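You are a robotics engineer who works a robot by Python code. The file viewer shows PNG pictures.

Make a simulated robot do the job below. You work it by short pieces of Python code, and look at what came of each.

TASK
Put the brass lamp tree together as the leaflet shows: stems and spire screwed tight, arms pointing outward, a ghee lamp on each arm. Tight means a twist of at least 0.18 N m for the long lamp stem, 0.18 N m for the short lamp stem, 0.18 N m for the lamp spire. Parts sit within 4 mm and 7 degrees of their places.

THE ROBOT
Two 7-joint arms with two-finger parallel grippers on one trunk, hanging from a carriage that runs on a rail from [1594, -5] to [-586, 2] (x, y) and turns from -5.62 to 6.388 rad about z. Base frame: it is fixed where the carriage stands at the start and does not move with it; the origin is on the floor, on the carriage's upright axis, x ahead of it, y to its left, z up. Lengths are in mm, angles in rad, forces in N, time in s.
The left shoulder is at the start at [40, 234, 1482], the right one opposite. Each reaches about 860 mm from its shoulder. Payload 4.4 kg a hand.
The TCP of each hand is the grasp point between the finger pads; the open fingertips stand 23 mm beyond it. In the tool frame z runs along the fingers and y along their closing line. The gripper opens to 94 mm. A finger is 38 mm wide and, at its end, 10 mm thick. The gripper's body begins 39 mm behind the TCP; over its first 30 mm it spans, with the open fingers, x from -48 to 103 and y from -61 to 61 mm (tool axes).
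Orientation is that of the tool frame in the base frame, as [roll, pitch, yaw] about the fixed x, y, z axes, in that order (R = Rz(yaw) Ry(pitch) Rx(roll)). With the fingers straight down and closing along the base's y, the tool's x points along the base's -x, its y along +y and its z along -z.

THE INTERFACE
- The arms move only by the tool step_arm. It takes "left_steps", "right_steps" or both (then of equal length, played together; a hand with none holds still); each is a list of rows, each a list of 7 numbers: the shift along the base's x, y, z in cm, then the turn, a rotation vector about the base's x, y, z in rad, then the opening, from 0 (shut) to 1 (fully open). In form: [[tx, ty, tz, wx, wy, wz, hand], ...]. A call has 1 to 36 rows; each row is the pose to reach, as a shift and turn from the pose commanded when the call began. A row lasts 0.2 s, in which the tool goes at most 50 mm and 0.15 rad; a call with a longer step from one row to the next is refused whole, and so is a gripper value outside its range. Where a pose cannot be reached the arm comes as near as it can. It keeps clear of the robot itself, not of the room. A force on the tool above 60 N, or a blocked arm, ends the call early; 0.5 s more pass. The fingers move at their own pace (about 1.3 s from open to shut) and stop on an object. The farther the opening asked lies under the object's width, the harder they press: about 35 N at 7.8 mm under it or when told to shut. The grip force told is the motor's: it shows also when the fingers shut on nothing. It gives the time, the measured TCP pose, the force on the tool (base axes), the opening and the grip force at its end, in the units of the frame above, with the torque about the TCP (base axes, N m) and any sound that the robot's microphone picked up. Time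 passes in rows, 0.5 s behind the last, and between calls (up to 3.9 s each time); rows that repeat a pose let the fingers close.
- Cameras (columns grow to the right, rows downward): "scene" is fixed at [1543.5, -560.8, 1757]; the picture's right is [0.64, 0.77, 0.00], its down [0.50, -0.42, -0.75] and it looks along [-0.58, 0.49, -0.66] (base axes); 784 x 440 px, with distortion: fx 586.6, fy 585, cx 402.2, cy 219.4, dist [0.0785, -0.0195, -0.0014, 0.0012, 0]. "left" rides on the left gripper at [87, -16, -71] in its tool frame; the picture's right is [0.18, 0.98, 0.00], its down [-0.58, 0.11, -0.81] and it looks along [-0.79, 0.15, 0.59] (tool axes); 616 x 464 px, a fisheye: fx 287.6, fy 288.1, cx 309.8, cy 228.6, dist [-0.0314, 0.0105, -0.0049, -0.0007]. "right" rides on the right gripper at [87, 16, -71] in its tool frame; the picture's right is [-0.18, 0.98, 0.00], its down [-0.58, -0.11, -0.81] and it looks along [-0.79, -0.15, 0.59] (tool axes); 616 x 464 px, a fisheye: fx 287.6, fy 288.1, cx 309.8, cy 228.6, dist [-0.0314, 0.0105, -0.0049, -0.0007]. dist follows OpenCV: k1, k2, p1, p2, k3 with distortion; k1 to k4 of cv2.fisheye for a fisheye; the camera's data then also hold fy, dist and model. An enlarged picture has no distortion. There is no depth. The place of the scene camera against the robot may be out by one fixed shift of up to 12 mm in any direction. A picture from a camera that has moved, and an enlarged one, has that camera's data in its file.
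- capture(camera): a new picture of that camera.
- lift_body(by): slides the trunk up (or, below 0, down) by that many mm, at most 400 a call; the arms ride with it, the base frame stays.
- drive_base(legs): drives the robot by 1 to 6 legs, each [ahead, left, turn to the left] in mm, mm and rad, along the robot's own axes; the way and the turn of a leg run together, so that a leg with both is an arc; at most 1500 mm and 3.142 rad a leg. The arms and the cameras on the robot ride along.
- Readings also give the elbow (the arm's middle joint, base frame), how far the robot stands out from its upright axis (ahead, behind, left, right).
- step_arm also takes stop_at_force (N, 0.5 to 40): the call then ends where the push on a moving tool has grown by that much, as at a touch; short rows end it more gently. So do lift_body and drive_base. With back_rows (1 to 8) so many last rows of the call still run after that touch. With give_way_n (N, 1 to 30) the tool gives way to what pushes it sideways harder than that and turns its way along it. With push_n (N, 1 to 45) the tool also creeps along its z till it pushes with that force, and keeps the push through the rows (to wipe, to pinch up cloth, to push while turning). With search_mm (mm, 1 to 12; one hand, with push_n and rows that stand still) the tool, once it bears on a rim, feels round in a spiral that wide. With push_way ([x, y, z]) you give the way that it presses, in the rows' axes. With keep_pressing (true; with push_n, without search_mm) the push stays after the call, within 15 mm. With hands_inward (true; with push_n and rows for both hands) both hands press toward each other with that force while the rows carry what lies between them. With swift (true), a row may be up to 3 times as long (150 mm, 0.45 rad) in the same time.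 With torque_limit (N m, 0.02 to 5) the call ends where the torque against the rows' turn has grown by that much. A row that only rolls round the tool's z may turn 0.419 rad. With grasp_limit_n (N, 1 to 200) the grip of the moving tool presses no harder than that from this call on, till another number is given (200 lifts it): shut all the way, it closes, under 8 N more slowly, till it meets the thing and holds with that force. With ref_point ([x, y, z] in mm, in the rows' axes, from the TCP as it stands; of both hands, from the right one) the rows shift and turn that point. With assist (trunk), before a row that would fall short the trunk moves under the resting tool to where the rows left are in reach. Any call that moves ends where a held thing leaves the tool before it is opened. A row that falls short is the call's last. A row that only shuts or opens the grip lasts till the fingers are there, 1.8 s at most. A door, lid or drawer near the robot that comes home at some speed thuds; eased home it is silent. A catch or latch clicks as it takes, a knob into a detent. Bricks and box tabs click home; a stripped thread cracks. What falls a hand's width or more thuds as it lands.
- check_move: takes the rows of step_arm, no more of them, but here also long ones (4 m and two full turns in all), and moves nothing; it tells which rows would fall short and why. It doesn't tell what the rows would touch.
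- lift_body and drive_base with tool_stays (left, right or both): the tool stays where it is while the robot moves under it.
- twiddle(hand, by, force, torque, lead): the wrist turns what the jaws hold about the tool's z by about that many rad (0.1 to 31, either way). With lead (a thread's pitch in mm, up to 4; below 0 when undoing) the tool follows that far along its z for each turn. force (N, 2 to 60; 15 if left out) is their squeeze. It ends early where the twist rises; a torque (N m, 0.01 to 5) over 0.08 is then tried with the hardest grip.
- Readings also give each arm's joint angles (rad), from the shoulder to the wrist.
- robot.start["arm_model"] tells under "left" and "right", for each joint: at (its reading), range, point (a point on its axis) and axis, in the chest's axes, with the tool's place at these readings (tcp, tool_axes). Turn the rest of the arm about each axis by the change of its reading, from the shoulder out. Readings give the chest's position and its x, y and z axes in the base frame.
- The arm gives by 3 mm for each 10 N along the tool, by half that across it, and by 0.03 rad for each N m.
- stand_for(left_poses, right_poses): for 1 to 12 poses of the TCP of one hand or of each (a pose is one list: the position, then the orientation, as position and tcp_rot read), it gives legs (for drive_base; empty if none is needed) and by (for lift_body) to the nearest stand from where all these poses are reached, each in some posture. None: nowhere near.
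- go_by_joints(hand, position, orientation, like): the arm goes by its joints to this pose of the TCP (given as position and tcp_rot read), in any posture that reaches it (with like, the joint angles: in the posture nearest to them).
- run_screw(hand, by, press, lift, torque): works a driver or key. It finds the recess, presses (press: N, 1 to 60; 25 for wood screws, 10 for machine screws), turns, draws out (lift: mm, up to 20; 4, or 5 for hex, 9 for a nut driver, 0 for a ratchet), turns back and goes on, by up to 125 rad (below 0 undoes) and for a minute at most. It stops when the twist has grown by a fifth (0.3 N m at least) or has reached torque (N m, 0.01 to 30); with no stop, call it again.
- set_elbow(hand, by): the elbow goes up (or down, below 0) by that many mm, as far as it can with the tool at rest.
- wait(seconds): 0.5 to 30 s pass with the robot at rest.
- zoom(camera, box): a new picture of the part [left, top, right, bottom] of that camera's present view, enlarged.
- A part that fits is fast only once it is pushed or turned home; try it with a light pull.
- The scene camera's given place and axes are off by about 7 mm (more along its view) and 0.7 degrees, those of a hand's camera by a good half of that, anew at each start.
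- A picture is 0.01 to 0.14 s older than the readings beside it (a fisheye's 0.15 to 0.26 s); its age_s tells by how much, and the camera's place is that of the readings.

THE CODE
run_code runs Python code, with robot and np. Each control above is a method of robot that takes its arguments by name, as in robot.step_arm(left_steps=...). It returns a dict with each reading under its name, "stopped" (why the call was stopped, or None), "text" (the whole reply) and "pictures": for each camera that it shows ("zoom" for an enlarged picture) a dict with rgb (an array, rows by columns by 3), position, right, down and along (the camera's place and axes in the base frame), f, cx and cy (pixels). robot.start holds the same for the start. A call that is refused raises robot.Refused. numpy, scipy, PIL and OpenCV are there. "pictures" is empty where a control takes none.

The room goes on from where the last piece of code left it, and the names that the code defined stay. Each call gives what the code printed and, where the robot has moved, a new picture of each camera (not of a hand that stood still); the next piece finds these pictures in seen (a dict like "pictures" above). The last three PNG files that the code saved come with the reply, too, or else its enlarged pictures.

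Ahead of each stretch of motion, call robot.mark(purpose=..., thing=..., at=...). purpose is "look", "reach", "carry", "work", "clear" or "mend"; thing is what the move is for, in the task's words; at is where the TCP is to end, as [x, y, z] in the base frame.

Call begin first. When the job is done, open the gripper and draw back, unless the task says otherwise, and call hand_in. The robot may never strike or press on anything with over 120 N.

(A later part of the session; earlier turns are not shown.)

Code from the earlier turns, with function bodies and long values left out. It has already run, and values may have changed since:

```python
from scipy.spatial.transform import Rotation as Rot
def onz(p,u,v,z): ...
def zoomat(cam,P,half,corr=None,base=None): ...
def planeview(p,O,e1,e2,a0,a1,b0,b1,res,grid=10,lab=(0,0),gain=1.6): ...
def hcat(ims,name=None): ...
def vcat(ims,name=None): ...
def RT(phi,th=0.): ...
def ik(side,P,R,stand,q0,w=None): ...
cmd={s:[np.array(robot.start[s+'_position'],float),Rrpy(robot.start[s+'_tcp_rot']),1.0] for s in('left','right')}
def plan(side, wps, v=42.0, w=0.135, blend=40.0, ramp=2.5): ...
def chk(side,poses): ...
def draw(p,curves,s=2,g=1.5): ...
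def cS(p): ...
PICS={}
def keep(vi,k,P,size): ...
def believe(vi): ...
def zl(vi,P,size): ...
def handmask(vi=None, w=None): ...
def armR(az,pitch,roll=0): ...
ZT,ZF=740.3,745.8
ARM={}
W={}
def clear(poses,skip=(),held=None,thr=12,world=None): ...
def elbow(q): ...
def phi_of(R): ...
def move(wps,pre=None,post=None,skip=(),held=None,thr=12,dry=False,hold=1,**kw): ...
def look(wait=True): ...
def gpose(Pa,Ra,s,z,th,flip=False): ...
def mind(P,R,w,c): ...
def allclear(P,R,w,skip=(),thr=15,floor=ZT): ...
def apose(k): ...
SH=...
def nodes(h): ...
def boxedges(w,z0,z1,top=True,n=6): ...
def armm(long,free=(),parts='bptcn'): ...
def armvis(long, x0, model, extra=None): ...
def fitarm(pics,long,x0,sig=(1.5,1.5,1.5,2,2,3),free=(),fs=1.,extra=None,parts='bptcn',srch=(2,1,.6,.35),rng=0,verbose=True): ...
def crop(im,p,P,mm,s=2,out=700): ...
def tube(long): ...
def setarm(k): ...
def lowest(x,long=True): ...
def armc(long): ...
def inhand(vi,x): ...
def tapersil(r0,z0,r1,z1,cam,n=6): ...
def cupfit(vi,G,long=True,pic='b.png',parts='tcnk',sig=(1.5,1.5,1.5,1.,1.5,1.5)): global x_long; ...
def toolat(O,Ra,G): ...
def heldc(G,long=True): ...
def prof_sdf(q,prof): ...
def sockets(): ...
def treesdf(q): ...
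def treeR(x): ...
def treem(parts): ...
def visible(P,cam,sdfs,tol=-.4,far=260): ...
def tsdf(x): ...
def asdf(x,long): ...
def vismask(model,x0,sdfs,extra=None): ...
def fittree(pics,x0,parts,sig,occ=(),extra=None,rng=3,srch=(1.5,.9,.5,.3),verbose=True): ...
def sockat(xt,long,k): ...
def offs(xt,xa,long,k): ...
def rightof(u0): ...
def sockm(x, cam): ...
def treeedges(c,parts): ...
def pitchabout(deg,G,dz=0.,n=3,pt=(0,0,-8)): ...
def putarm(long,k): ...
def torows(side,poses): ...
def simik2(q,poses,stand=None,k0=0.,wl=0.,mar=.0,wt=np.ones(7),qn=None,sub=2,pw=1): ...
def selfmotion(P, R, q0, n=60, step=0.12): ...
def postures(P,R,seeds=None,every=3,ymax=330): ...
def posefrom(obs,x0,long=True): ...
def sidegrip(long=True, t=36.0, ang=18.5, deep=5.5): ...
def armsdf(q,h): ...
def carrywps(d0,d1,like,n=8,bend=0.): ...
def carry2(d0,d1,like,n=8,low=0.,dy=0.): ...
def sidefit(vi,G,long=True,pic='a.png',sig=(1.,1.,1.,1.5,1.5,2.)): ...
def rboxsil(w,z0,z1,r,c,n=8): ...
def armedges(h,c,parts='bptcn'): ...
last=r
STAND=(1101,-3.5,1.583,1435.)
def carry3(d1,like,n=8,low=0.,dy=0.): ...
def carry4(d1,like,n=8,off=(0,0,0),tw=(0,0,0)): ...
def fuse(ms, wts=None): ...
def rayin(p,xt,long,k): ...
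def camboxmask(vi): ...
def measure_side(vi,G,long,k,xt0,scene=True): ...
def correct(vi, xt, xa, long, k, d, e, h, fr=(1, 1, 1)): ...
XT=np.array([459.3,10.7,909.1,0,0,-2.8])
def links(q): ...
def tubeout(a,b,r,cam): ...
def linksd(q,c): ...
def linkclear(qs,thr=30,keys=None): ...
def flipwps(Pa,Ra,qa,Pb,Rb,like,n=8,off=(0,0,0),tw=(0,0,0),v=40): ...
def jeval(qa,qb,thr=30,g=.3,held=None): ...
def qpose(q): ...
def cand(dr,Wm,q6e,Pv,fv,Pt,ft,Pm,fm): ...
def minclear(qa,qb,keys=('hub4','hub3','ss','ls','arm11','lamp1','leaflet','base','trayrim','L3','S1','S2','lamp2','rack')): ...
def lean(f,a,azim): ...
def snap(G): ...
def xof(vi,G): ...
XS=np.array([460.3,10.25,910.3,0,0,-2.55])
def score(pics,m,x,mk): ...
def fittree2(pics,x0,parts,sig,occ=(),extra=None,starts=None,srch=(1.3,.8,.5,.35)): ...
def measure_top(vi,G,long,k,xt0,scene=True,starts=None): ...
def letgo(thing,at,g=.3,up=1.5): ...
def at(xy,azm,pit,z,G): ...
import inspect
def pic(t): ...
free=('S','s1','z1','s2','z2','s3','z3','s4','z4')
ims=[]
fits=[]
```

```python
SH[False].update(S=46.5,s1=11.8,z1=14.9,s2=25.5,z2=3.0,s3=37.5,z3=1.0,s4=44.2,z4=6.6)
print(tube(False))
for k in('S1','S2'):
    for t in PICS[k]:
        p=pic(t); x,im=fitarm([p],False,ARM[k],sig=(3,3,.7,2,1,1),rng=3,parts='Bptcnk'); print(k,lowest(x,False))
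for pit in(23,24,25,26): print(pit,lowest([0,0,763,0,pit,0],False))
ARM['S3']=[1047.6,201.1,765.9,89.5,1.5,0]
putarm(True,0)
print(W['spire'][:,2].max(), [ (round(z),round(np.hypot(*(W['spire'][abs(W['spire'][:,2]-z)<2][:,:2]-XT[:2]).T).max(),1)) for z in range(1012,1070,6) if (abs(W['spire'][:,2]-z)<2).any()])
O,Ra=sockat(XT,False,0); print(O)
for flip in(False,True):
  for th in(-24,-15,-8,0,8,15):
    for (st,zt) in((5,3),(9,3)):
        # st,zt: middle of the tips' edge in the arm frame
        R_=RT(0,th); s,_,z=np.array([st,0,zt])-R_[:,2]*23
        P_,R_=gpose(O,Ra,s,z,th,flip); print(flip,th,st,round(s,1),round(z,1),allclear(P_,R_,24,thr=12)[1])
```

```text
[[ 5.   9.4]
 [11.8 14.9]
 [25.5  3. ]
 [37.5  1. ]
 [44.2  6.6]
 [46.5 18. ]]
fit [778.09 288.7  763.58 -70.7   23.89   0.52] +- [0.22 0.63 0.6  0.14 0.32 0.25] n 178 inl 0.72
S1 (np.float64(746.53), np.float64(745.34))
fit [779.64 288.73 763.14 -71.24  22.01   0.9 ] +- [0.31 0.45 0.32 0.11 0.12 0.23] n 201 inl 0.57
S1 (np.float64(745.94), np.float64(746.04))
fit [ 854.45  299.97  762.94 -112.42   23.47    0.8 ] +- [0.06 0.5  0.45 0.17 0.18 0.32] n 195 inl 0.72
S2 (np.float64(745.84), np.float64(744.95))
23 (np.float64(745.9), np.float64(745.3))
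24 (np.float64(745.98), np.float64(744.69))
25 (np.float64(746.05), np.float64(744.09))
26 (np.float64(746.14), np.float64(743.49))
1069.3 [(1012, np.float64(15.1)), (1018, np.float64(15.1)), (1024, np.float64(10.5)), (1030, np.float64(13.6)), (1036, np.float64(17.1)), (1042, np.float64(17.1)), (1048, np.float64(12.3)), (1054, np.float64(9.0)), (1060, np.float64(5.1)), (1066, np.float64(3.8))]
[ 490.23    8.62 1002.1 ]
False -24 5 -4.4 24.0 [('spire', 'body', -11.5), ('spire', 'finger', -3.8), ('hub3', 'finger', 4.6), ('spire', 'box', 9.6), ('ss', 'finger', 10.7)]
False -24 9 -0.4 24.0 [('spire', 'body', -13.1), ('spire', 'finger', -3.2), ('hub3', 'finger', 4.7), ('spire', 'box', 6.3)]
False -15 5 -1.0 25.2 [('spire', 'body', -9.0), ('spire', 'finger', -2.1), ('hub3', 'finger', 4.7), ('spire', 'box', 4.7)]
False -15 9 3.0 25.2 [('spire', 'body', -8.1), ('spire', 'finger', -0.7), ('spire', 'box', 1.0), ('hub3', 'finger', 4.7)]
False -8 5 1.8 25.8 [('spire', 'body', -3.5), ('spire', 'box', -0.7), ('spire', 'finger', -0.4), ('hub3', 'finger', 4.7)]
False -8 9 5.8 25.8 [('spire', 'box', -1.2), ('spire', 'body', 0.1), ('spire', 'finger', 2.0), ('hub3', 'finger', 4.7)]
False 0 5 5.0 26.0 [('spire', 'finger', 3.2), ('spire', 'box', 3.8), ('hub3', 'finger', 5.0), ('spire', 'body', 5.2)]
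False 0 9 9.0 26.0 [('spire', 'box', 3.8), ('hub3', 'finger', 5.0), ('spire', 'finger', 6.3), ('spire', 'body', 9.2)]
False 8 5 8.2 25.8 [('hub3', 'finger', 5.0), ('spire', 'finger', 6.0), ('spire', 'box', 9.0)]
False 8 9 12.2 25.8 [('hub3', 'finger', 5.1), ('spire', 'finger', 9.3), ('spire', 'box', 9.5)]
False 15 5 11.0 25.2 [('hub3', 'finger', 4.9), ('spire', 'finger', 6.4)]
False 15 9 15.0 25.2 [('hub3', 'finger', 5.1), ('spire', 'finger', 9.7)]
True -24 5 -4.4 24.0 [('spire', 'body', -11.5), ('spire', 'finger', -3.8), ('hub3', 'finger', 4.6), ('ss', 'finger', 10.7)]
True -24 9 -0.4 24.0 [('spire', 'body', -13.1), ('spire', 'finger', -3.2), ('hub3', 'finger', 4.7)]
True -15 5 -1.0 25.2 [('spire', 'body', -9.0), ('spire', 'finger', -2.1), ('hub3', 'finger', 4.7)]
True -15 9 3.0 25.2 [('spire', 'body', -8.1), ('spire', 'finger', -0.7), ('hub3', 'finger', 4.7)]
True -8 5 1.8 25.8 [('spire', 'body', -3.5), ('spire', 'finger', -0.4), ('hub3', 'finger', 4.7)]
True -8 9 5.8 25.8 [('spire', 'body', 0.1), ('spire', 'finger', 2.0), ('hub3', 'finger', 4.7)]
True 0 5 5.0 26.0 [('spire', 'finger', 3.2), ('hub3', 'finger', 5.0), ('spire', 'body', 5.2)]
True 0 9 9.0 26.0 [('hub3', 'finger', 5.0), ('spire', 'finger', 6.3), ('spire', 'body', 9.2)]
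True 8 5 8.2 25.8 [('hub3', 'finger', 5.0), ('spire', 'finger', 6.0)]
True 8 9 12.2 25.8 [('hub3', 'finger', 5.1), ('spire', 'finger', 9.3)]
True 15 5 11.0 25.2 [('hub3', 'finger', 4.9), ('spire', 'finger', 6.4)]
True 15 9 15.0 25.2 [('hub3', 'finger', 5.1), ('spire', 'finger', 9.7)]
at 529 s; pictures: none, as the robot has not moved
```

```python
ARM['S1']=[778.8,288.6,763.0,-71.0,22.2,0]; ARM['S2']=[854.4,299.5,763.0,-112.4,22.2,0]
for k in('S1','S2','S3'): setarm(k)
np.set_printoptions(suppress=True,linewidth=170)
for k in('S1','S2','S3'):
    Pa,Ra_=apose(k)
    for flip in((False,True) if k=='S3' else (False,)):
        P_,R_=gpose(Pa,Ra_,12.2,25.8,8,flip); print(k,flip,P_.round(),round(phi_of(R_)),allclear(P_,R_,28,floor=ZF,thr=20)); postures(P_,R_,every=4,ymax=450)
for k in range(3):
    O,Ra=sockat(XT,False,k); P_,R_=gpose(O+[0,0,23],Ra,12.2,25.8,8); print('socket',k,P_.round(),round(phi_of(R_))); postures(P_,R_,every=4,ymax=450)
```

```text
[('rack', 'finger', 1.8), ('S3', 'finger', 7.5)])
[[   0.97    0.06   -2.5     1.5     0.96   -0.69    1.93  858.77  328.95 1202.79    0.06]
 [   0.81    0.22   -2.21    1.5     0.87   -0.89    1.72  807.08  289.96 1166.69    0.35]
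 [   0.62    0.32   -1.9     1.5     0.75   -1.07    1.52  775.57  236.46 1131.96    0.66]
 [   0.41    0.35   -1.58    1.5     0.61   -1.21    1.32  765.3   175.63 1102.07    0.75]
 [   0.2     0.32   -1.26    1.5     0.45   -1.33    1.11  775.66  112.55 1078.97    0.68]
 [   0.      0.23   -0.96    1.5     0.27   -1.41    0.89  806.25   51.94 1064.52    0.59]
 [  -0.15    0.08   -0.67    1.5     0.07   -1.46    0.64  855.73    0.06 1060.9     0.48]
 [  -0.27   -0.11   -0.4     1.5    -0.14   -1.45    0.39  919.86  -35.81 1069.63    0.29]
 [  -0.33   -0.33   -0.14    1.5    -0.35   -1.38    0.14  991.03  -49.56 1090.48    0.08]]

[[   1.      0.02   -2.56    1.5    -2.16    0.65   -1.16  871.32  334.41 1209.83    0.  ]
 [   0.85    0.19   -2.27    1.5    -2.25    0.85   -1.38  816.11  299.36 1174.1     0.29]
 [   0.66    0.3    -1.97    1.5    -2.36    1.03   -1.59  780.27  248.17 1138.73    0.5 ]
 [   0.4     0.35   -1.57    1.5    -2.54    1.22   -1.83  765.34  172.75 1100.85    0.33]
 [   0.19    0.32   -1.25    1.5    -2.7     1.34   -2.04  776.63  109.68 1078.1     0.17]]

socket 0 [ 502.    8. 1051.] -4
[[  -1.07    2.06   -0.97    2.08   -0.92   -0.62   -2.02  521.93  172.6  1492.8     0.08]
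 [  -0.67    1.97   -1.2     2.08   -0.76   -0.45   -2.31  508.68  111.29 1520.53    0.43]
 [  -0.37    1.94   -1.39    2.08   -0.59   -0.37   -2.57  505.     72.46 1530.89    0.43]
 [  -0.11    1.93   -1.57    2.08   -0.37   -0.32   -2.85  504.33   39.91 1535.89    0.15]]

[[  -1.1     0.39    0.96    2.09    0.87   -1.38    1.01  704.98 -260.98 1266.49    0.05]
 [  -0.84    0.24    1.09    2.09    0.74   -1.61    0.78  754.51 -225.16 1186.53    0.31]
 [  -0.52    0.11    1.29    2.09    0.51   -1.84    0.47  797.43 -144.01 1111.12    0.17]
 [  -0.27    0.06    1.45    2.09    0.29   -1.95    0.19  814.05  -64.3  1076.      0.06]
 [  -0.03    0.05    1.62    2.09    0.05   -2.     -0.1   815.95   19.1  1062.9     0.01]
 [   0.2     0.08    1.78    2.09   -0.19   -1.98   -0.39  804.23  101.7  1070.7     0.03]
 [   0.44    0.15    1.93    2.09   -0.42   -1.9    -0.68  778.77  179.68 1100.01    0.11]
 [   0.69    0.26    2.08    2.09   -0.62   -1.74   -0.95  739.36  245.85 1152.05    0.26]
 [   0.94    0.42    2.2     2.09   -0.79   -1.54   -1.19  688.41  289.11 1224.51    0.36]
 [   1.2     0.6     2.29    2.09   -0.9    -1.29   -1.41  632.48  299.31 1308.61    0.28]
 [   1.48    0.79    2.32    2.09   -0.97   -1.03   -1.62  580.9   274.04 1390.41    0.25]
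 [   1.78    0.97    2.28    2.09   -0.97   -0.79   -1.83  542.39  223.13 1455.4     0.29]
 [   2.11    1.09    2.15    2.09   -0.91   -0.6    -2.05  520.05  166.23 1496.44    0.42]
 [   2.43    1.17    1.97    2.09   -0.78   -0.46   -2.28  509.51  117.11 1518.53    0.43]]

[[   0.23    1.94   -1.8     2.08   -0.     -0.29    2.98  506.58   -2.57 1537.64    0.02]
 [   0.45    1.97   -1.93    2.08    0.26   -0.3     2.67  510.1   -31.21 1535.78    0.33]
 [   0.72    2.02   -2.09    2.08    0.57   -0.36    2.27  518.32  -73.27 1528.38    0.43]
 [   0.97    2.1    -2.21    2.08    0.78   -0.46    1.97  531.42 -117.63 1513.81    0.35]
 [   1.24    2.22   -2.3     2.08    0.92   -0.63    1.68  556.44 -173.65 1482.48    0.27]
 [   1.52    2.39   -2.32    2.08    0.97   -0.86    1.43  597.77 -229.12 1426.21    0.17]]

socket 1 [ 440.   49. 1051.] 116
[[  -0.88    0.6     0.98    1.78    0.98   -1.69    3.    634.68 -184.4  1234.91    0.  ]
 [  -0.63    0.48    1.09    1.78    0.74   -1.9     2.81  672.08 -146.12 1168.19    0.1 ]
 [   0.48    0.3     1.76    1.78   -0.71   -1.93    1.54  722.83  185.97 1122.87    0.08]
 [   0.73    0.37    1.91    1.78   -0.95   -1.72    1.35  701.36  248.9  1174.86    0.29]
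 [   0.99    0.47    2.05    1.78   -1.16   -1.46    1.21  668.28  291.22 1246.16    0.52]
 [   1.25    0.61    2.17    1.78   -1.35   -1.18    1.11  627.71  303.22 1327.17    0.4 ]
 [   1.53    0.77    2.24    1.78   -1.53   -0.88    1.06  586.17  282.33 1404.73    0.32]
 [   1.81    0.92    2.26    1.78   -1.75   -0.6     1.09  551.21  236.2  1465.43    0.3 ]
 [   2.08    1.04    2.22    1.78   -2.02   -0.4     1.23  528.82  185.34 1500.85    0.35]]

[[  -1.13    2.13   -0.91    1.78    1.2     0.44   -1.96  533.46  197.94 1493.84    0.03]
 [  -0.9     2.05   -0.97    1.78    0.89    0.3    -1.74  519.9   156.4  1513.58    0.25]
 [  -0.73    2.     -1.04    1.78    0.55    0.24   -1.47  513.22  128.45 1522.08    0.42]
 [  -0.59    1.97   -1.11    1.78    0.21    0.21   -1.17  509.31  107.53 1526.32    0.56]
 [  -0.46    1.95   -1.18    1.78   -0.13    0.21   -0.86  506.55   88.79 1528.69    0.62]
 [  -0.3     1.93   -1.27    1.78   -0.46    0.23   -0.57  504.33   68.79 1529.78    0.64]
 [  -0.1     1.91   -1.39    1.78   -0.77    0.28   -0.3   502.62   44.26 1529.16    0.66]
 [   0.26    1.9    -1.62    1.78   -1.1     0.38   -0.06  502.22    4.36 1523.49    0.66]
 [   0.6     1.92   -1.83    1.78   -1.29    0.5     0.05  504.76  -33.72 1512.4     0.65]
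 [   0.96    1.97   -2.04    1.78   -1.45    0.66    0.11  511.73  -77.24 1491.8     0.53]
 [   1.33    2.07   -2.19    1.78   -1.6     0.87    0.12  526.52 -125.68 1455.15    0.38]
 [   1.66    2.2    -2.26    1.78   -1.76    1.12    0.09  552.72 -169.96 1396.96    0.31]
 [   1.96    2.37   -2.25    1.78   -1.94    1.4     0.01  589.29 -193.72 1321.85    0.2 ]
 [   2.23    2.52   -2.17    1.78   -2.14    1.66   -0.12  630.25 -187.   1243.11    0.04]]

socket 2 [ 435.  -25. 1051.] -124
[[  -1.12    0.49    1.08    1.73    1.27   -1.37   -1.41  668.74 -247.18 1282.25    0.04]
 [  -0.86    0.39    1.22    1.73    1.06   -1.64   -1.52  701.25 -215.   1206.63    0.3 ]
 [  -0.6     0.32    1.38    1.73    0.82   -1.86   -1.69  721.75 -159.08 1146.59    0.14]
 [   0.55    0.52    2.09    1.73   -0.72   -1.94   -2.99  655.5   179.92 1160.44    0.02]]

[[   1.11    0.84    2.28    1.73   -1.23   -1.43    2.96  569.84  229.77 1313.01    0.05]
 [   1.41    1.      2.28    1.73   -1.41   -1.16    2.88  536.75  207.62 1386.3     0.12]
 [   1.76    1.13    2.19    1.73   -1.58   -0.92    2.86  515.29  167.71 1442.71    0.14]
 [   2.12    1.21    2.01    1.73   -1.73   -0.73    2.88  504.52  125.6  1478.65    0.12]
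 [   2.49    1.25    1.79    1.73   -1.88   -0.59    2.94  500.18   87.74 1500.38    0.06]]

[[  -1.12    1.95   -1.08    1.73   -1.69   -0.78    2.88  506.67  136.83 1470.5     0.03]
 [  -0.66    1.89   -1.34    1.73   -1.87   -0.59    2.94  500.24   88.65 1499.95    0.07]]

[[   0.25    1.91   -1.93    1.73   -2.5    -0.32   -2.92  503.7    -5.45 1525.73    0.08]
 [   0.46    1.94   -2.05    1.73   -2.81   -0.28   -2.66  507.81  -31.96 1526.77    0.05]]

[[  -1.06    1.94   -1.11    1.73    1.43    0.75   -0.26  505.37  130.27 1475.36    0.09]
 [  -0.69    1.89   -1.32    1.73    1.28    0.61   -0.21  500.47   91.91 1498.37    0.46]
 [  -0.34    1.88   -1.55    1.73    1.12    0.49   -0.12  499.34   56.96 1512.72    0.69]
 [  -0.01    1.88   -1.77    1.73    0.9     0.39    0.02  500.71   23.7  1521.53    0.68]
 [   0.26    1.91   -1.94    1.73    0.63    0.32    0.23  503.89   -6.92 1525.85    0.63]
 [   0.47    1.94   -2.05    1.73    0.31    0.28    0.5   508.04  -33.23 1526.75    0.51]
 [   0.63    1.98   -2.13    1.73   -0.03    0.27    0.79  512.84  -56.61 1525.33    0.44]
 [   0.81    2.03   -2.2     1.73   -0.45    0.29    1.15  520.65  -86.74 1520.29    0.36]
 [   0.97    2.09   -2.25    1.73   -0.8     0.36    1.43  530.48 -116.87 1511.24    0.31]
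 [   1.18    2.18   -2.29    1.73   -1.12    0.49    1.65  547.95 -158.1  1490.89    0.28]
 [   1.43    2.32   -2.28    1.73   -1.4     0.72    1.78  577.92 -206.97 1448.39    0.25]
 [   1.69    2.47   -2.21    1.73   -1.62    1.      1.8   617.6  -243.11 1382.24    0.09]]
at 529 s; pictures: none, as the robot has not moved
```

```python
ST0=tuple(STAND); print(ST0)
tg={}
for k in('S1','S2','S3'):
    Pa,Ra_=apose(k); tg[k]=gpose(Pa,Ra_,12.2,25.8,8)
for k in range(3):
    O,Ra=sockat(XT,False,k); tg['up%d'%k]=gpose(O+[0,0,23],Ra,12.2,25.8,8)
for k in('lamp1','lamp2','lamp5','lampB','lamp6'): tg[k]=(np.r_[W[k][:,:2].mean(0),780],RT(-150))
for k in range(4):
    O,Ra=sockat(XT,True,k); tg['lo%d'%k]=(O+Ra@[81,0,55],Ra@RT(0))
for x_ in(650,700,750,800): tg['x%d'%x_]=(np.array([x_,60,870.]),RT(-100))
for h in(0,50,75,100):
    STAND=(ST0[0],ST0[1],ST0[2],ST0[3]+h); o=[]
    for k,(P_,R_) in tg.items():
        best=None
        for s in [[-.5,0,.7,1.6,.5,-1.2,q7] for q7 in(-2,0,2.5)]+[[-.2,0,-.7,1.5,-.2,-1.2,q7] for q7 in(-2,0)]:
            q,e,el=ik('left',P_,R_,STAND,s)
            if e<1: best=q; break
        if best is None: o.append(k+':none'); continue
        if k[0]=='x': S=selfmotion(P_,R_,best,20); S=S[(S[:,2]>0)&(S[:,2]<2.5)&(S[:,9]<1300)]; o.append('%s:q2min %.2f'%(k,S[:,1].min()))
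        else: o.append('%s:%.2f'%(k,best[3]))
    print(h,' '.join(o))
STAND=ST0
for k in('S1','S2'): print(k,tg[k][0].round(),allclear(*tg[k],28,floor=ZF,thr=20))
```

```text
(1101, -3.5, 1.583, 1435.0)
0 S1:1.58 S2:1.56 S3:1.50 up0:2.09 up1:1.78 up2:1.73 lamp1:1.63 lamp2:1.75 lamp5:1.52 lampB:1.38 lamp6:1.29 lo0:2.02 lo1:1.68 lo2:1.25 lo3:1.60 x650:q2min -0.37 x700:q2min -0.51 x750:q2min -0.64 x800:q2min -0.78
50 S1:1.35 S2:1.33 S3:1.27 up0:1.98 up1:1.68 up2:1.63 lamp1:1.41 lamp2:1.53 lamp5:1.29 lampB:1.14 lamp6:1.04 lo0:1.88 lo1:1.55 lo2:1.09 lo3:1.47 x650:q2min -0.35 x700:q2min -0.47 x750:q2min -0.60 x800:q2min -0.72
75 S1:1.22 S2:1.20 S3:1.14 up0:1.92 up1:1.62 up2:1.57 lamp1:1.29 lamp2:1.42 lamp5:1.16 lampB:0.99 lamp6:0.88 lo0:1.80 lo1:1.47 lo2:0.99 lo3:1.39 x650:q2min -0.33 x700:q2min -0.45 x750:q2min -0.57 x800:q2min -0.69
100 S1:1.07 S2:1.05 S3:0.99 up0:1.86 up1:1.55 up2:1.51 lamp1:1.15 lamp2:1.29 lamp5:1.01 lampB:0.81 lamp6:0.67 lo0:1.72 lo1:1.38 lo2:0.88 lo3:1.30 x650:q2min -0.30 x700:q2min -0.42 x750:q2min -0.54 x800:q2min -0.65
S1 [786. 269. 782.] ('tip 7.0 cam 33.8 wall 265', [('trayrim', 'finger', -1.9), ('S1', 'finger', 7.5), ('S2', 'finger', 11.2), ('lamp2', 'cam', 17.7)])
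S2 [846. 280. 782.] ('tip 7.0 cam 33.8 wall 264', [('S2', 'finger', 7.5), ('trayrim', 'finger', 16.3)])
at 529 s; pictures: none, as the robot has not moved
```

```python
P0,R0,g0=cmd['left']; q0=last['left_joint angles']; zt=-R0[:,2]
Pa,Ra_=apose('S1'); Pg,Rg=gpose(Pa,Ra_,12.5,27,8); Pp=Pg-Rg[:,2]*20+[0,0,22]; print(Pp)
def trial(w,g=.3,chk_=True):
    c0=list(cmd['left']); cmd['left']=[c0[0]+[0,0,1.5],c0[1],g]; ps=plan('left',w); cmd['left']=c0
    qs=simik2(q0,ps); el=np.array([elbow(q) for q in qs]); clear(ps,thr=14)
    print('  q3',qs[::2,2].round(2),'\n  q2',qs[::2,1].round(2),'\n  ely',el[::2,1].round(), 'q7 end',qs[-1,6].round(2))
    if chk_: print(chk('left',ps)[:400])
    return ps
out=P0+zt*30+[8,0,0]
print(out)
for via,Rv in (([585,60,950],RT(-50,5)),([600,90,930],lean(-60,20,150)),([610,60,930],lean(-70,25,180))):
    w=[dict(P=out,R=R0,v=14,b=12),dict(P=np.array([590,20,975.]),R=R0,v=25,b=25),dict(P=np.array(via,float),R=Rv,b=40),dict(P=np.array([720,170,880.]),R=RT(-75,10),b=50),dict(P=Pp,R=Rg,v=25)]
    ps=trial(w)
```

```text
[789.16 258.5  822.56]
[544.94   6.74 960.11]
  clearances: [('arm10', 'finger', 4.0, 3), ('hub3', 'box', 6.6, 0)] rows 22
  q3 [2.22 2.23 2.24 2.15 2.05 1.94 1.87 1.85 2.01 2.31 2.49] 
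  q2 [-0.02 -0.06 -0.15 -0.17 -0.17 -0.18 -0.32 -0.4  -0.4  -0.4  -0.4 ] 
  ely [217. 224. 238. 218. 197. 179. 177. 190. 235. 284. 300.] q7 end -2.22
every row is in reach
  clearances: [('arm10', 'finger', 3.9, 3), ('hub3', 'box', 6.5, 0)] rows 25
  q3 [2.22 2.23 2.24 2.15 2.05 1.94 1.83 1.75 1.77 1.85 2.14 2.41 2.52] 
  q2 [-0.02 -0.06 -0.15 -0.16 -0.15 -0.14 -0.13 -0.15 -0.37 -0.4  -0.4  -0.4  -0.4 ] 
  ely [217. 224. 240. 226. 213. 200. 188. 181. 184. 202. 257. 294. 303.] q7 end -2.22
every row is in reach
  clearances: [('arm10', 'finger', 3.9, 3), ('hub3', 'box', 6.5, 0)] rows 26
  q3 [2.22 2.23 2.25 2.18 2.09 2.   1.9  1.82 1.82 1.85 2.04 2.33 2.49] 
  q2 [-0.02 -0.06 -0.15 -0.15 -0.14 -0.12 -0.11 -0.09 -0.2  -0.4  -0.4  -0.4  -0.4 ] 
  ely [217. 224. 238. 217. 193. 171. 150. 141. 165. 191. 240. 286. 301.] q7 end -2.23
every row is in reach
at 529 s; pictures: scene
```

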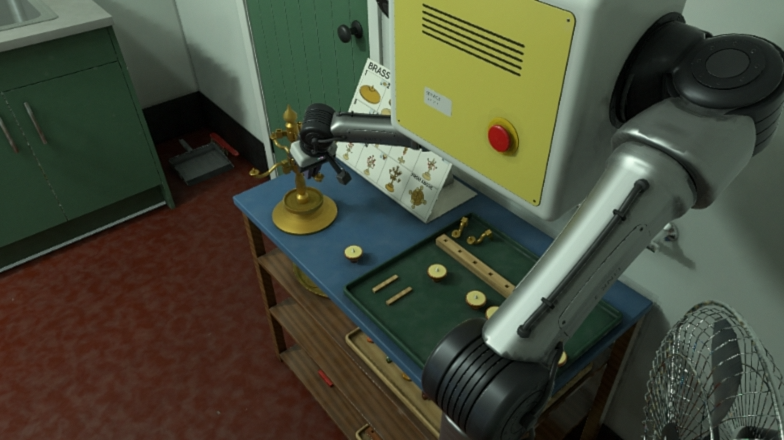

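```python
postures(Pp,Rg,every=3,ymax=500)
print('----'); postures(Pg,Rg,every=3,ymax=500)
print(chk('left',ps))
```

```text
[[   0.93    0.66   -2.53    1.75   -0.12   -1.13    2.64  649.06  263.22 1231.72    0.04]
 [   0.8     0.77   -2.29    1.75   -0.16   -1.11    2.45  619.74  220.21 1221.4     0.28]
 [   0.63    0.85   -2.03    1.75   -0.19   -1.08    2.28  602.08  177.93 1210.06    0.53]
 [   0.45    0.89   -1.77    1.75   -0.22   -1.05    2.12  593.49  137.62 1198.37    0.76]
 [   0.26    0.9    -1.51    1.75   -0.24   -1.02    1.97  592.14   98.65 1186.32    0.76]
 [   0.07    0.87   -1.25    1.75   -0.25   -0.99    1.81  597.59   59.78 1173.58    0.76]
 [  -0.1     0.82   -0.99    1.75   -0.26   -0.95    1.64  610.8    20.1  1159.75    0.76]
 [  -0.25    0.73   -0.75    1.75   -0.25   -0.91    1.45  633.67  -19.96 1144.77    0.76]
 [  -0.37    0.6    -0.53    1.75   -0.24   -0.87    1.23  667.71  -57.71 1129.32    0.76]
 [  -0.45    0.45   -0.33    1.75   -0.21   -0.83    0.99  712.29  -88.78 1114.83    0.71]
 [  -0.49    0.29   -0.15    1.75   -0.17   -0.79    0.73  764.4  -109.42 1102.8     0.66]
 [  -0.5     0.13    0.01    1.75   -0.11   -0.76    0.46  820.14 -117.8  1094.22    0.53]
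 [  -0.49   -0.04    0.17    1.75   -0.05   -0.75    0.19  875.99 -113.77 1089.5     0.37]
 [  -0.45   -0.19    0.33    1.75    0.02   -0.74   -0.08  929.06  -98.07 1088.74    0.21]
 [  -0.38   -0.34    0.51    1.75    0.08   -0.75   -0.34  976.85  -72.   1091.78    0.06]]

----
[[   0.89    0.57   -2.55    1.58   -0.11   -1.05    2.72  674.88  266.12 1210.22    0.01]
 [   0.77    0.69   -2.31    1.58   -0.16   -1.02    2.52  643.94  226.34 1201.24    0.25]
 [   0.62    0.77   -2.06    1.58   -0.2    -0.99    2.34  624.43  185.47 1190.73    0.51]
 [   0.45    0.81   -1.79    1.58   -0.23   -0.96    2.17  614.44  145.42 1179.46    0.77]
 [   0.27    0.82   -1.53    1.58   -0.26   -0.93    2.01  612.39  106.32 1167.66    0.93]
 [   0.1     0.8    -1.27    1.58   -0.27   -0.89    1.84  617.75   67.57 1155.18    0.93]
 [  -0.06    0.75   -1.01    1.58   -0.28   -0.85    1.66  631.19   28.87 1141.87    0.93]
 [  -0.2     0.66   -0.77    1.58   -0.28   -0.81    1.46  653.99   -8.9  1127.86    0.93]
 [  -0.31    0.54   -0.54    1.58   -0.27   -0.77    1.23  686.81  -43.11 1113.89    0.84]
 [  -0.38    0.41   -0.34    1.58   -0.24   -0.72    0.99  728.44  -70.18 1101.19    0.77]
 [  -0.42    0.26   -0.15    1.58   -0.19   -0.69    0.72  775.88  -87.36 1090.92    0.66]
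 [  -0.43    0.11    0.02    1.58   -0.12   -0.66    0.45  825.69  -93.59 1083.77    0.51]
 [  -0.42   -0.03    0.19    1.58   -0.05   -0.64    0.18  875.    -89.1  1079.97    0.37]
 [  -0.38   -0.17    0.35    1.58    0.03   -0.64   -0.09  921.68  -74.67 1079.49    0.23]
 [  -0.31   -0.3     0.53    1.58    0.1    -0.65   -0.36  963.91  -51.29 1082.24    0.1 ]]

every row is in reach
at 529 s; pictures: scene
```

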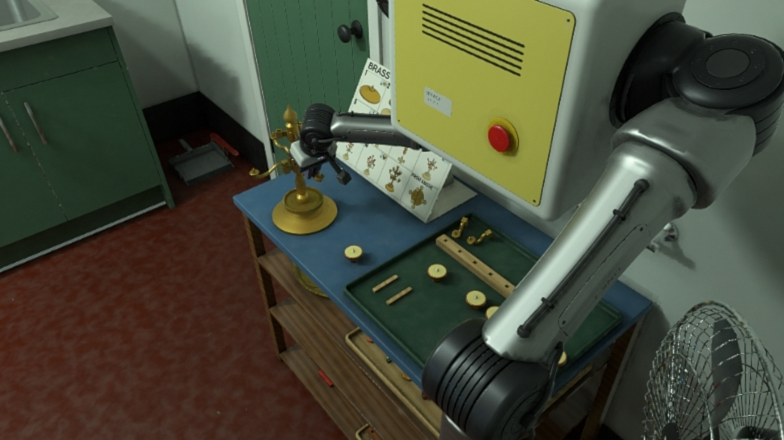

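```python
out=P0+zt*34+[3,0,1.5]
w=[dict(P=out,R=R0,v=14,b=12),dict(P=np.array([575,20,985.]),R=R0,v=25,b=20),dict(P=np.array([590,75,950.]),R=RT(-50,5),b=40),dict(P=np.array([720,180,880.]),R=RT(-72,15),b=50),dict(P=Pp,R=Rg,v=25)]
ps=trial(w)
assert 'every row' in chk('left',ps)
r=letgo('long lamp arm',out)
robot.mark(purpose='reach',thing='short lamp arm',at=[float(v) for v in np.round(Pg)])
r=move(w,thr=14)
vi=look(); x_long=False
p=keep(vi,'S1',Pa+Ra_@[22,0,5],42); x,im=fitarm([p],False,ARM['S1'],sig=(2,2,1,2,1,1.5),rng=3,extra=[handmask(vi)],parts='Bptcnk')
im[0].resize((900,900)).save('b.png'); G=inhand(vi,x); print(lowest(x,False))
```

```text
clearances: [('hub3', 'box', 5.3, 0), ('arm10', 'finger', 8.9, 3)] rows 22
  q3 [2.22 2.22 2.22 2.13 2.04 1.94 1.88 1.88 2.06 2.34 2.5 ] 
  q2 [-0.02 -0.04 -0.12 -0.15 -0.17 -0.19 -0.31 -0.4  -0.4  -0.4  -0.4 ] 
  ely [217. 224. 239. 221. 204. 188. 186. 197. 243. 287. 301.] q7 end -2.23
every row is in reach
  clearances: [('hub3', 'box', 5.3, 0), ('arm10', 'finger', 8.9, 3)] rows 22
t 536.9   | [790.5 259.3 824.8] meas-cmd [1.34 0.8  2.24] mrad [ 2.  2. -0.] F [-0.6, -0.2, 0.4] T [0.0, 0.01, -0.01] w 28.2 gf 0.0 
    q [-0.478, -0.101, 0.229, 1.758, -0.031, -0.742, 0.089] el [900.4, -110.0, 1089.7]
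fit [776.59 291.19 763.53 -70.83  23.58   0.82] +- [0.14 0.22 0.14 0.15 0.16 0.32] n 182 inl 0.73
  TCP in arm frame [ 8.5   3.93 70.92] theta 6.73 yaw -0.26 roll 0.77 | origin in tool [-0.11  3.01 71.47] cup [43.67  3.07 45.66]
(np.float64(746.43), np.float64(745.47))
at 537 s; pictures: scene, left, b.png
```

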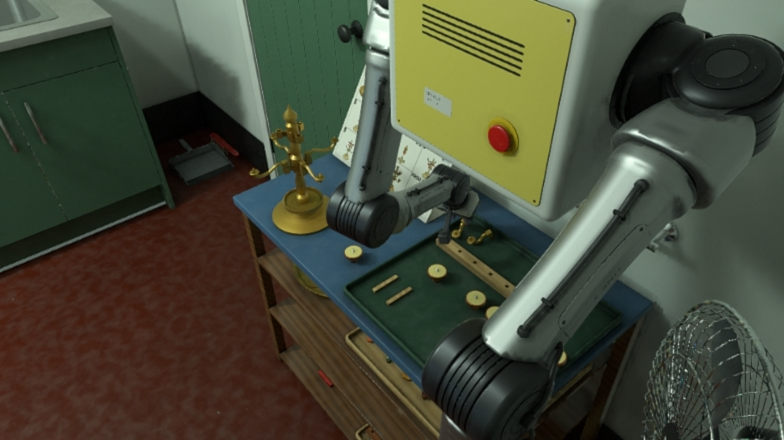

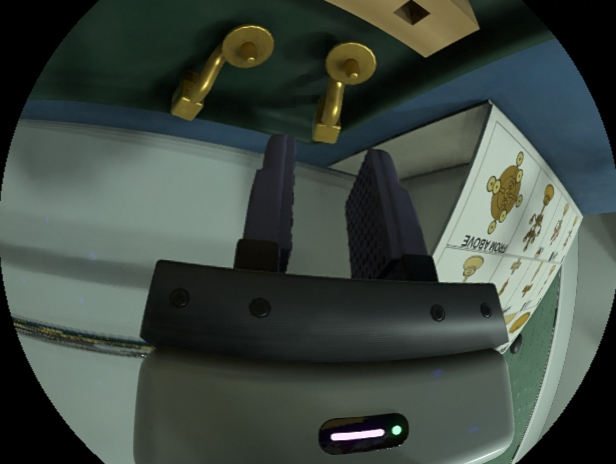

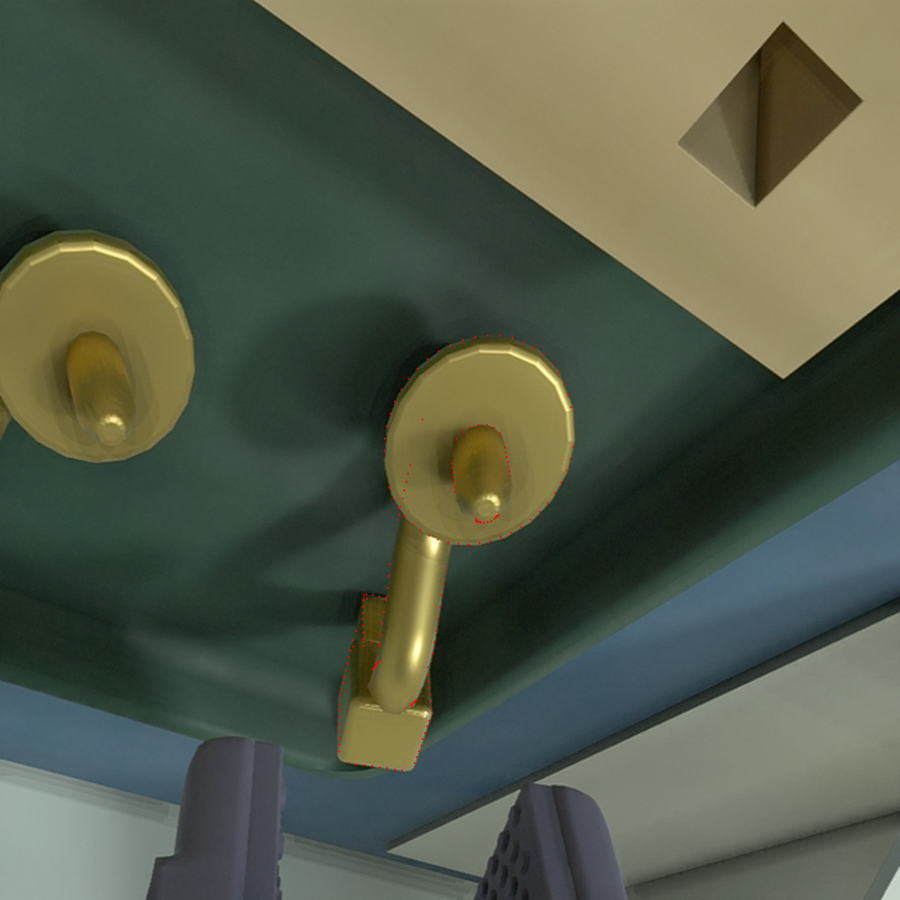

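```python
xS1=x.copy(); ARM['S1']=list(x[:5])+[0]; setarm('S1')
ps_=zoomat('scene',XT[:3]+[0,0,15],125,cS); xs,is_=fittree([ps_],XS,'s43',[1,1,.05,.05,.05,1],rng=1.5)
ims=[]
for k in range(4):
    O,Ra=sockat(xs,True,k); e=Rot.from_matrix(Ra).as_euler('ZYX',degrees=True); pz=zoomat('scene',O+Ra@[40,0,8],58,cS)
    xa,ia=fitarm([pz],True,[*O,*e],sig=(.3,.3,2,2,2,1),parts='Btcnk',extra=[lambda P,p: visible(P,p['position'],[(tsdf(xs),.3)])],srch=(1.5,1,.6,.35),verbose=False); print(k,(xa-[*O,*e]).round(2)); ims.append(ia[0].resize((500,500)))
hcat(ims).save('a.png')
Pa2,Ra2=apose('S2'); p2=keep(vi,'S2',Pa2+Ra2@[22,0,5],42); x2,im2=fitarm([p2],False,ARM['S2'],sig=(2,2,1,2,1,1.5),rng=3,parts='Bptcnk'); print(lowest(x2,False))
p3=zl(vi,[765,270,760],60)
for uv in (): pass
hcat([im2[0].resize((800,800)),draw(p3,[W['trayrim'][np.linalg.norm(W['trayrim']-[765,270,760],axis=1)<90]],2).resize((800,800))]).save('b.png')
print(W['trayrim'][:,0].min(),np.unique(W['trayrim'][:,2].round()))
```

```text
fit [459.    10.88 910.3   -0.    -0.    -2.73] +- [0.27 0.18 0.05 0.05 0.05 0.33] n 472 inl 0.74
0 [ 0.    0.    0.15 -0.09  1.1   0.06]
1 [-0.06 -0.07  0.6   0.47  1.4  -0.04]
2 [-0.07 -0.12  0.31 -0.03  1.25  0.03]
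3 [-0.12 -0.23  0.41  0.65  1.18  0.26]
fit [ 853.39  302.31  763.51 -113.21   23.88   -0.22] +- [0.05 0.2  0.14 0.15 0.13 0.27] n 203 inl 0.72
(np.float64(746.47), np.float64(745.28))
755.0 [740. 745. 749. 753. 758. 762.]
at 537 s; pictures: a.png, b.png
```

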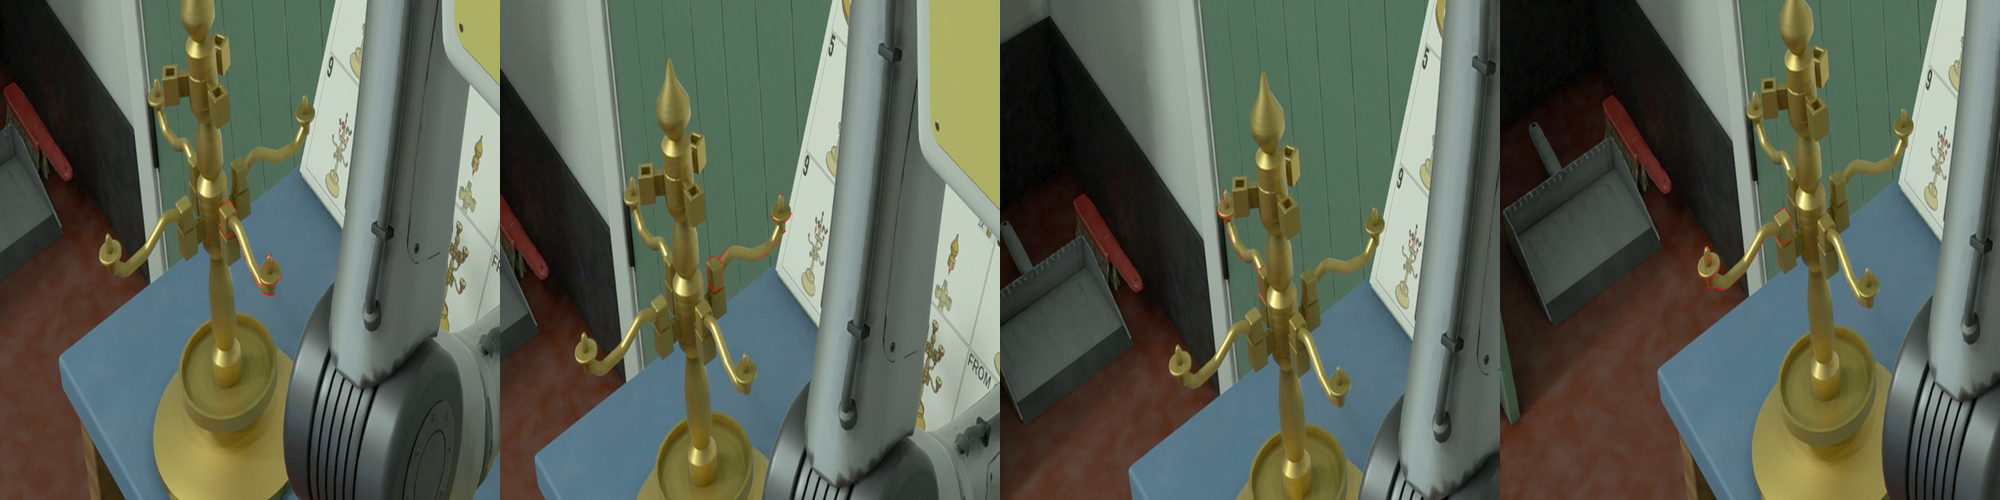

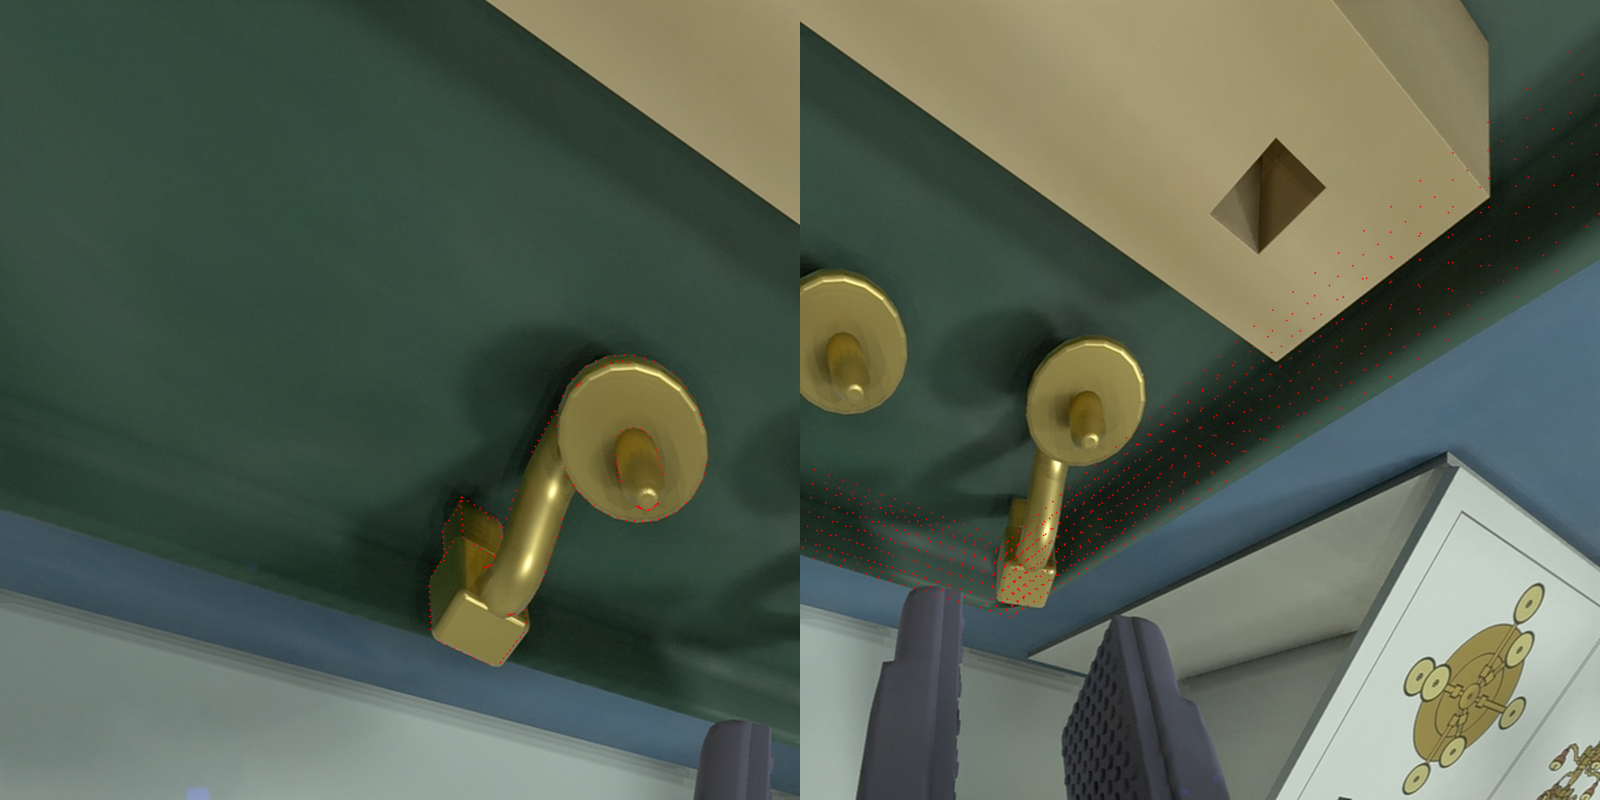

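```python
ARM['S2']=list(x2[:5])+[0]; setarm('S2')
h_,w_=p3['rgb'].shape[:2]; print(h_,w_)
for u,v in((795,265),(550,415),(310,558)):
    print([onz(p3,(u*w_/800,v*h_/800),z).round(1) for z in(762,758)])
ims=planeview(p3,*([[745,230],[800,310]]),762) if False else None
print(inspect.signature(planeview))
Pa,Ra_=apose('S1')
for (s,z) in((12.2,25.8),(12.5,27),(13.5,27.5)):
    Pg,Rg=gpose(Pa,Ra_,s,z,8)
    for wd in(19,22): 
        e=np.array([Pg+Rg@[xx,-(wd/2+10),23] for xx in(-19,-10,0,10,19)]); e2=np.array([Pg+Rg@[xx,(wd/2+10),23] for xx in(-19,-10,0,10,19)]); e=e if e[0,0]<e2[0,0] else e2
        print(s,z,wd,e[:,[0,2]].round(1).tolist())
```

```text
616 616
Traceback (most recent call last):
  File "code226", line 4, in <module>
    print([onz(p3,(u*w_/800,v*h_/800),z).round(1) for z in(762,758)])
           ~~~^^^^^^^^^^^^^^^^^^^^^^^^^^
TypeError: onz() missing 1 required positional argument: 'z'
at 537 s; pictures: none, as the robot has not moved
```

```python
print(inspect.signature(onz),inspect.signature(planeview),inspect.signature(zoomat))
for u,v in((795,265),(550,415),(310,558)):
    print([onz(p3,u*w_/800,v*h_/800,z).round(1) for z in(762,758)])
Pa,Ra_=apose('S1')
for (s,z) in((12.2,25.8),(12.5,27),(13.5,27.5)):
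    Pg,Rg=gpose(Pa,Ra_,s,z,8)
    for wd in(19,22): 
        e=np.array([Pg+Rg@[xx,-(wd/2+10),23] for xx in(-19,-10,0,10,19)]); e2=np.array([Pg+Rg@[xx,(wd/2+10),23] for xx in(-19,-10,0,10,19)]); e=e if e[0,0]<e2[0,0] else e2
        print(s,z,wd,e[:,[0,2]].round(1).tolist())
```

```text
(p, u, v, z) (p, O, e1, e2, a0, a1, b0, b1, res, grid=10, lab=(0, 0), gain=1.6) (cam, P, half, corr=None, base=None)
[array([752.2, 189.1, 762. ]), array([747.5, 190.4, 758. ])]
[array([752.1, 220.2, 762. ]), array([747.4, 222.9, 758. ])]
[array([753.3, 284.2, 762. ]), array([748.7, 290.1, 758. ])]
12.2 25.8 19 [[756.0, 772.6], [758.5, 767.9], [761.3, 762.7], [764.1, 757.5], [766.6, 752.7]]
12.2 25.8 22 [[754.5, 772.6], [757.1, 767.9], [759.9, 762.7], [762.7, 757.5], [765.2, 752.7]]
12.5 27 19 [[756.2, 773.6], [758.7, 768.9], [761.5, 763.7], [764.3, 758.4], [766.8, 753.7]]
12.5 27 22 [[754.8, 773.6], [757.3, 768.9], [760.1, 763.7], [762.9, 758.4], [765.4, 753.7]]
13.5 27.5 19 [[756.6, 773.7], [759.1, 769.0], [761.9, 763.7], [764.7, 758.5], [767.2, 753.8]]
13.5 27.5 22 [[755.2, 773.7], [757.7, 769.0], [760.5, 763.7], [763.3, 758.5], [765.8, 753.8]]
at 537 s; pictures: none, as the robot has not moved
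```

```python
believe(vi); Pg,Rg=gpose(Pa,Ra_,12.5,26.5,8)
w=[dict(P=Pg-Rg[:,2]*22,R=Rg,g=.21,v=10,b=8),dict(P=Pg,v=5)]
r=move(w,stop_at_force=4)
vi=look(); x_long=False
p=zl(vi,Pa+Ra_@[25,0,10],36); x,im=fitarm([p],False,ARM['S1'],sig=(2,2,1,1.5,1,1.5),rng=2.5,extra=[handmask(vi)],parts='Bptcnk')
im[0].resize((900,900)).save('b.png'); G=inhand(vi,x); print(lowest(x,False))
```

```text
clearances: [('trayrim', 'finger', -0.6, 7), ('S1', 'finger', 3.4, 7), ('floor', 'finger', 7.5, 7)] rows 8
t 539.7   | [784.8 269.9 780.6] meas-cmd [ 0.97 -0.46 -2.22] mrad [ 0. -4.  5.] F [-0.5, 0.4, -0.1] T [-0.01, 0.0, 0.02] w 19.2 gf 0.0 
    q [-0.401, -0.08, 0.243, 1.562, -0.028, -0.604, 0.098] el [890.0, -83.6, 1078.4]
fit [777.8  290.29 763.7  -71.05  23.55   0.38] +- [0.09 0.12 0.09 0.1  0.09 0.19] n 165 inl 0.82
  TCP in arm frame [13.24  0.06 25.47] theta 8.00 yaw 0.52 roll 0.35 | origin in tool [-9.57 -0.22 27.06] cup [33.62  0.32  0.3 ]
(np.float64(746.62), np.float64(745.66))
at 540 s; pictures: scene, left, b.png
```

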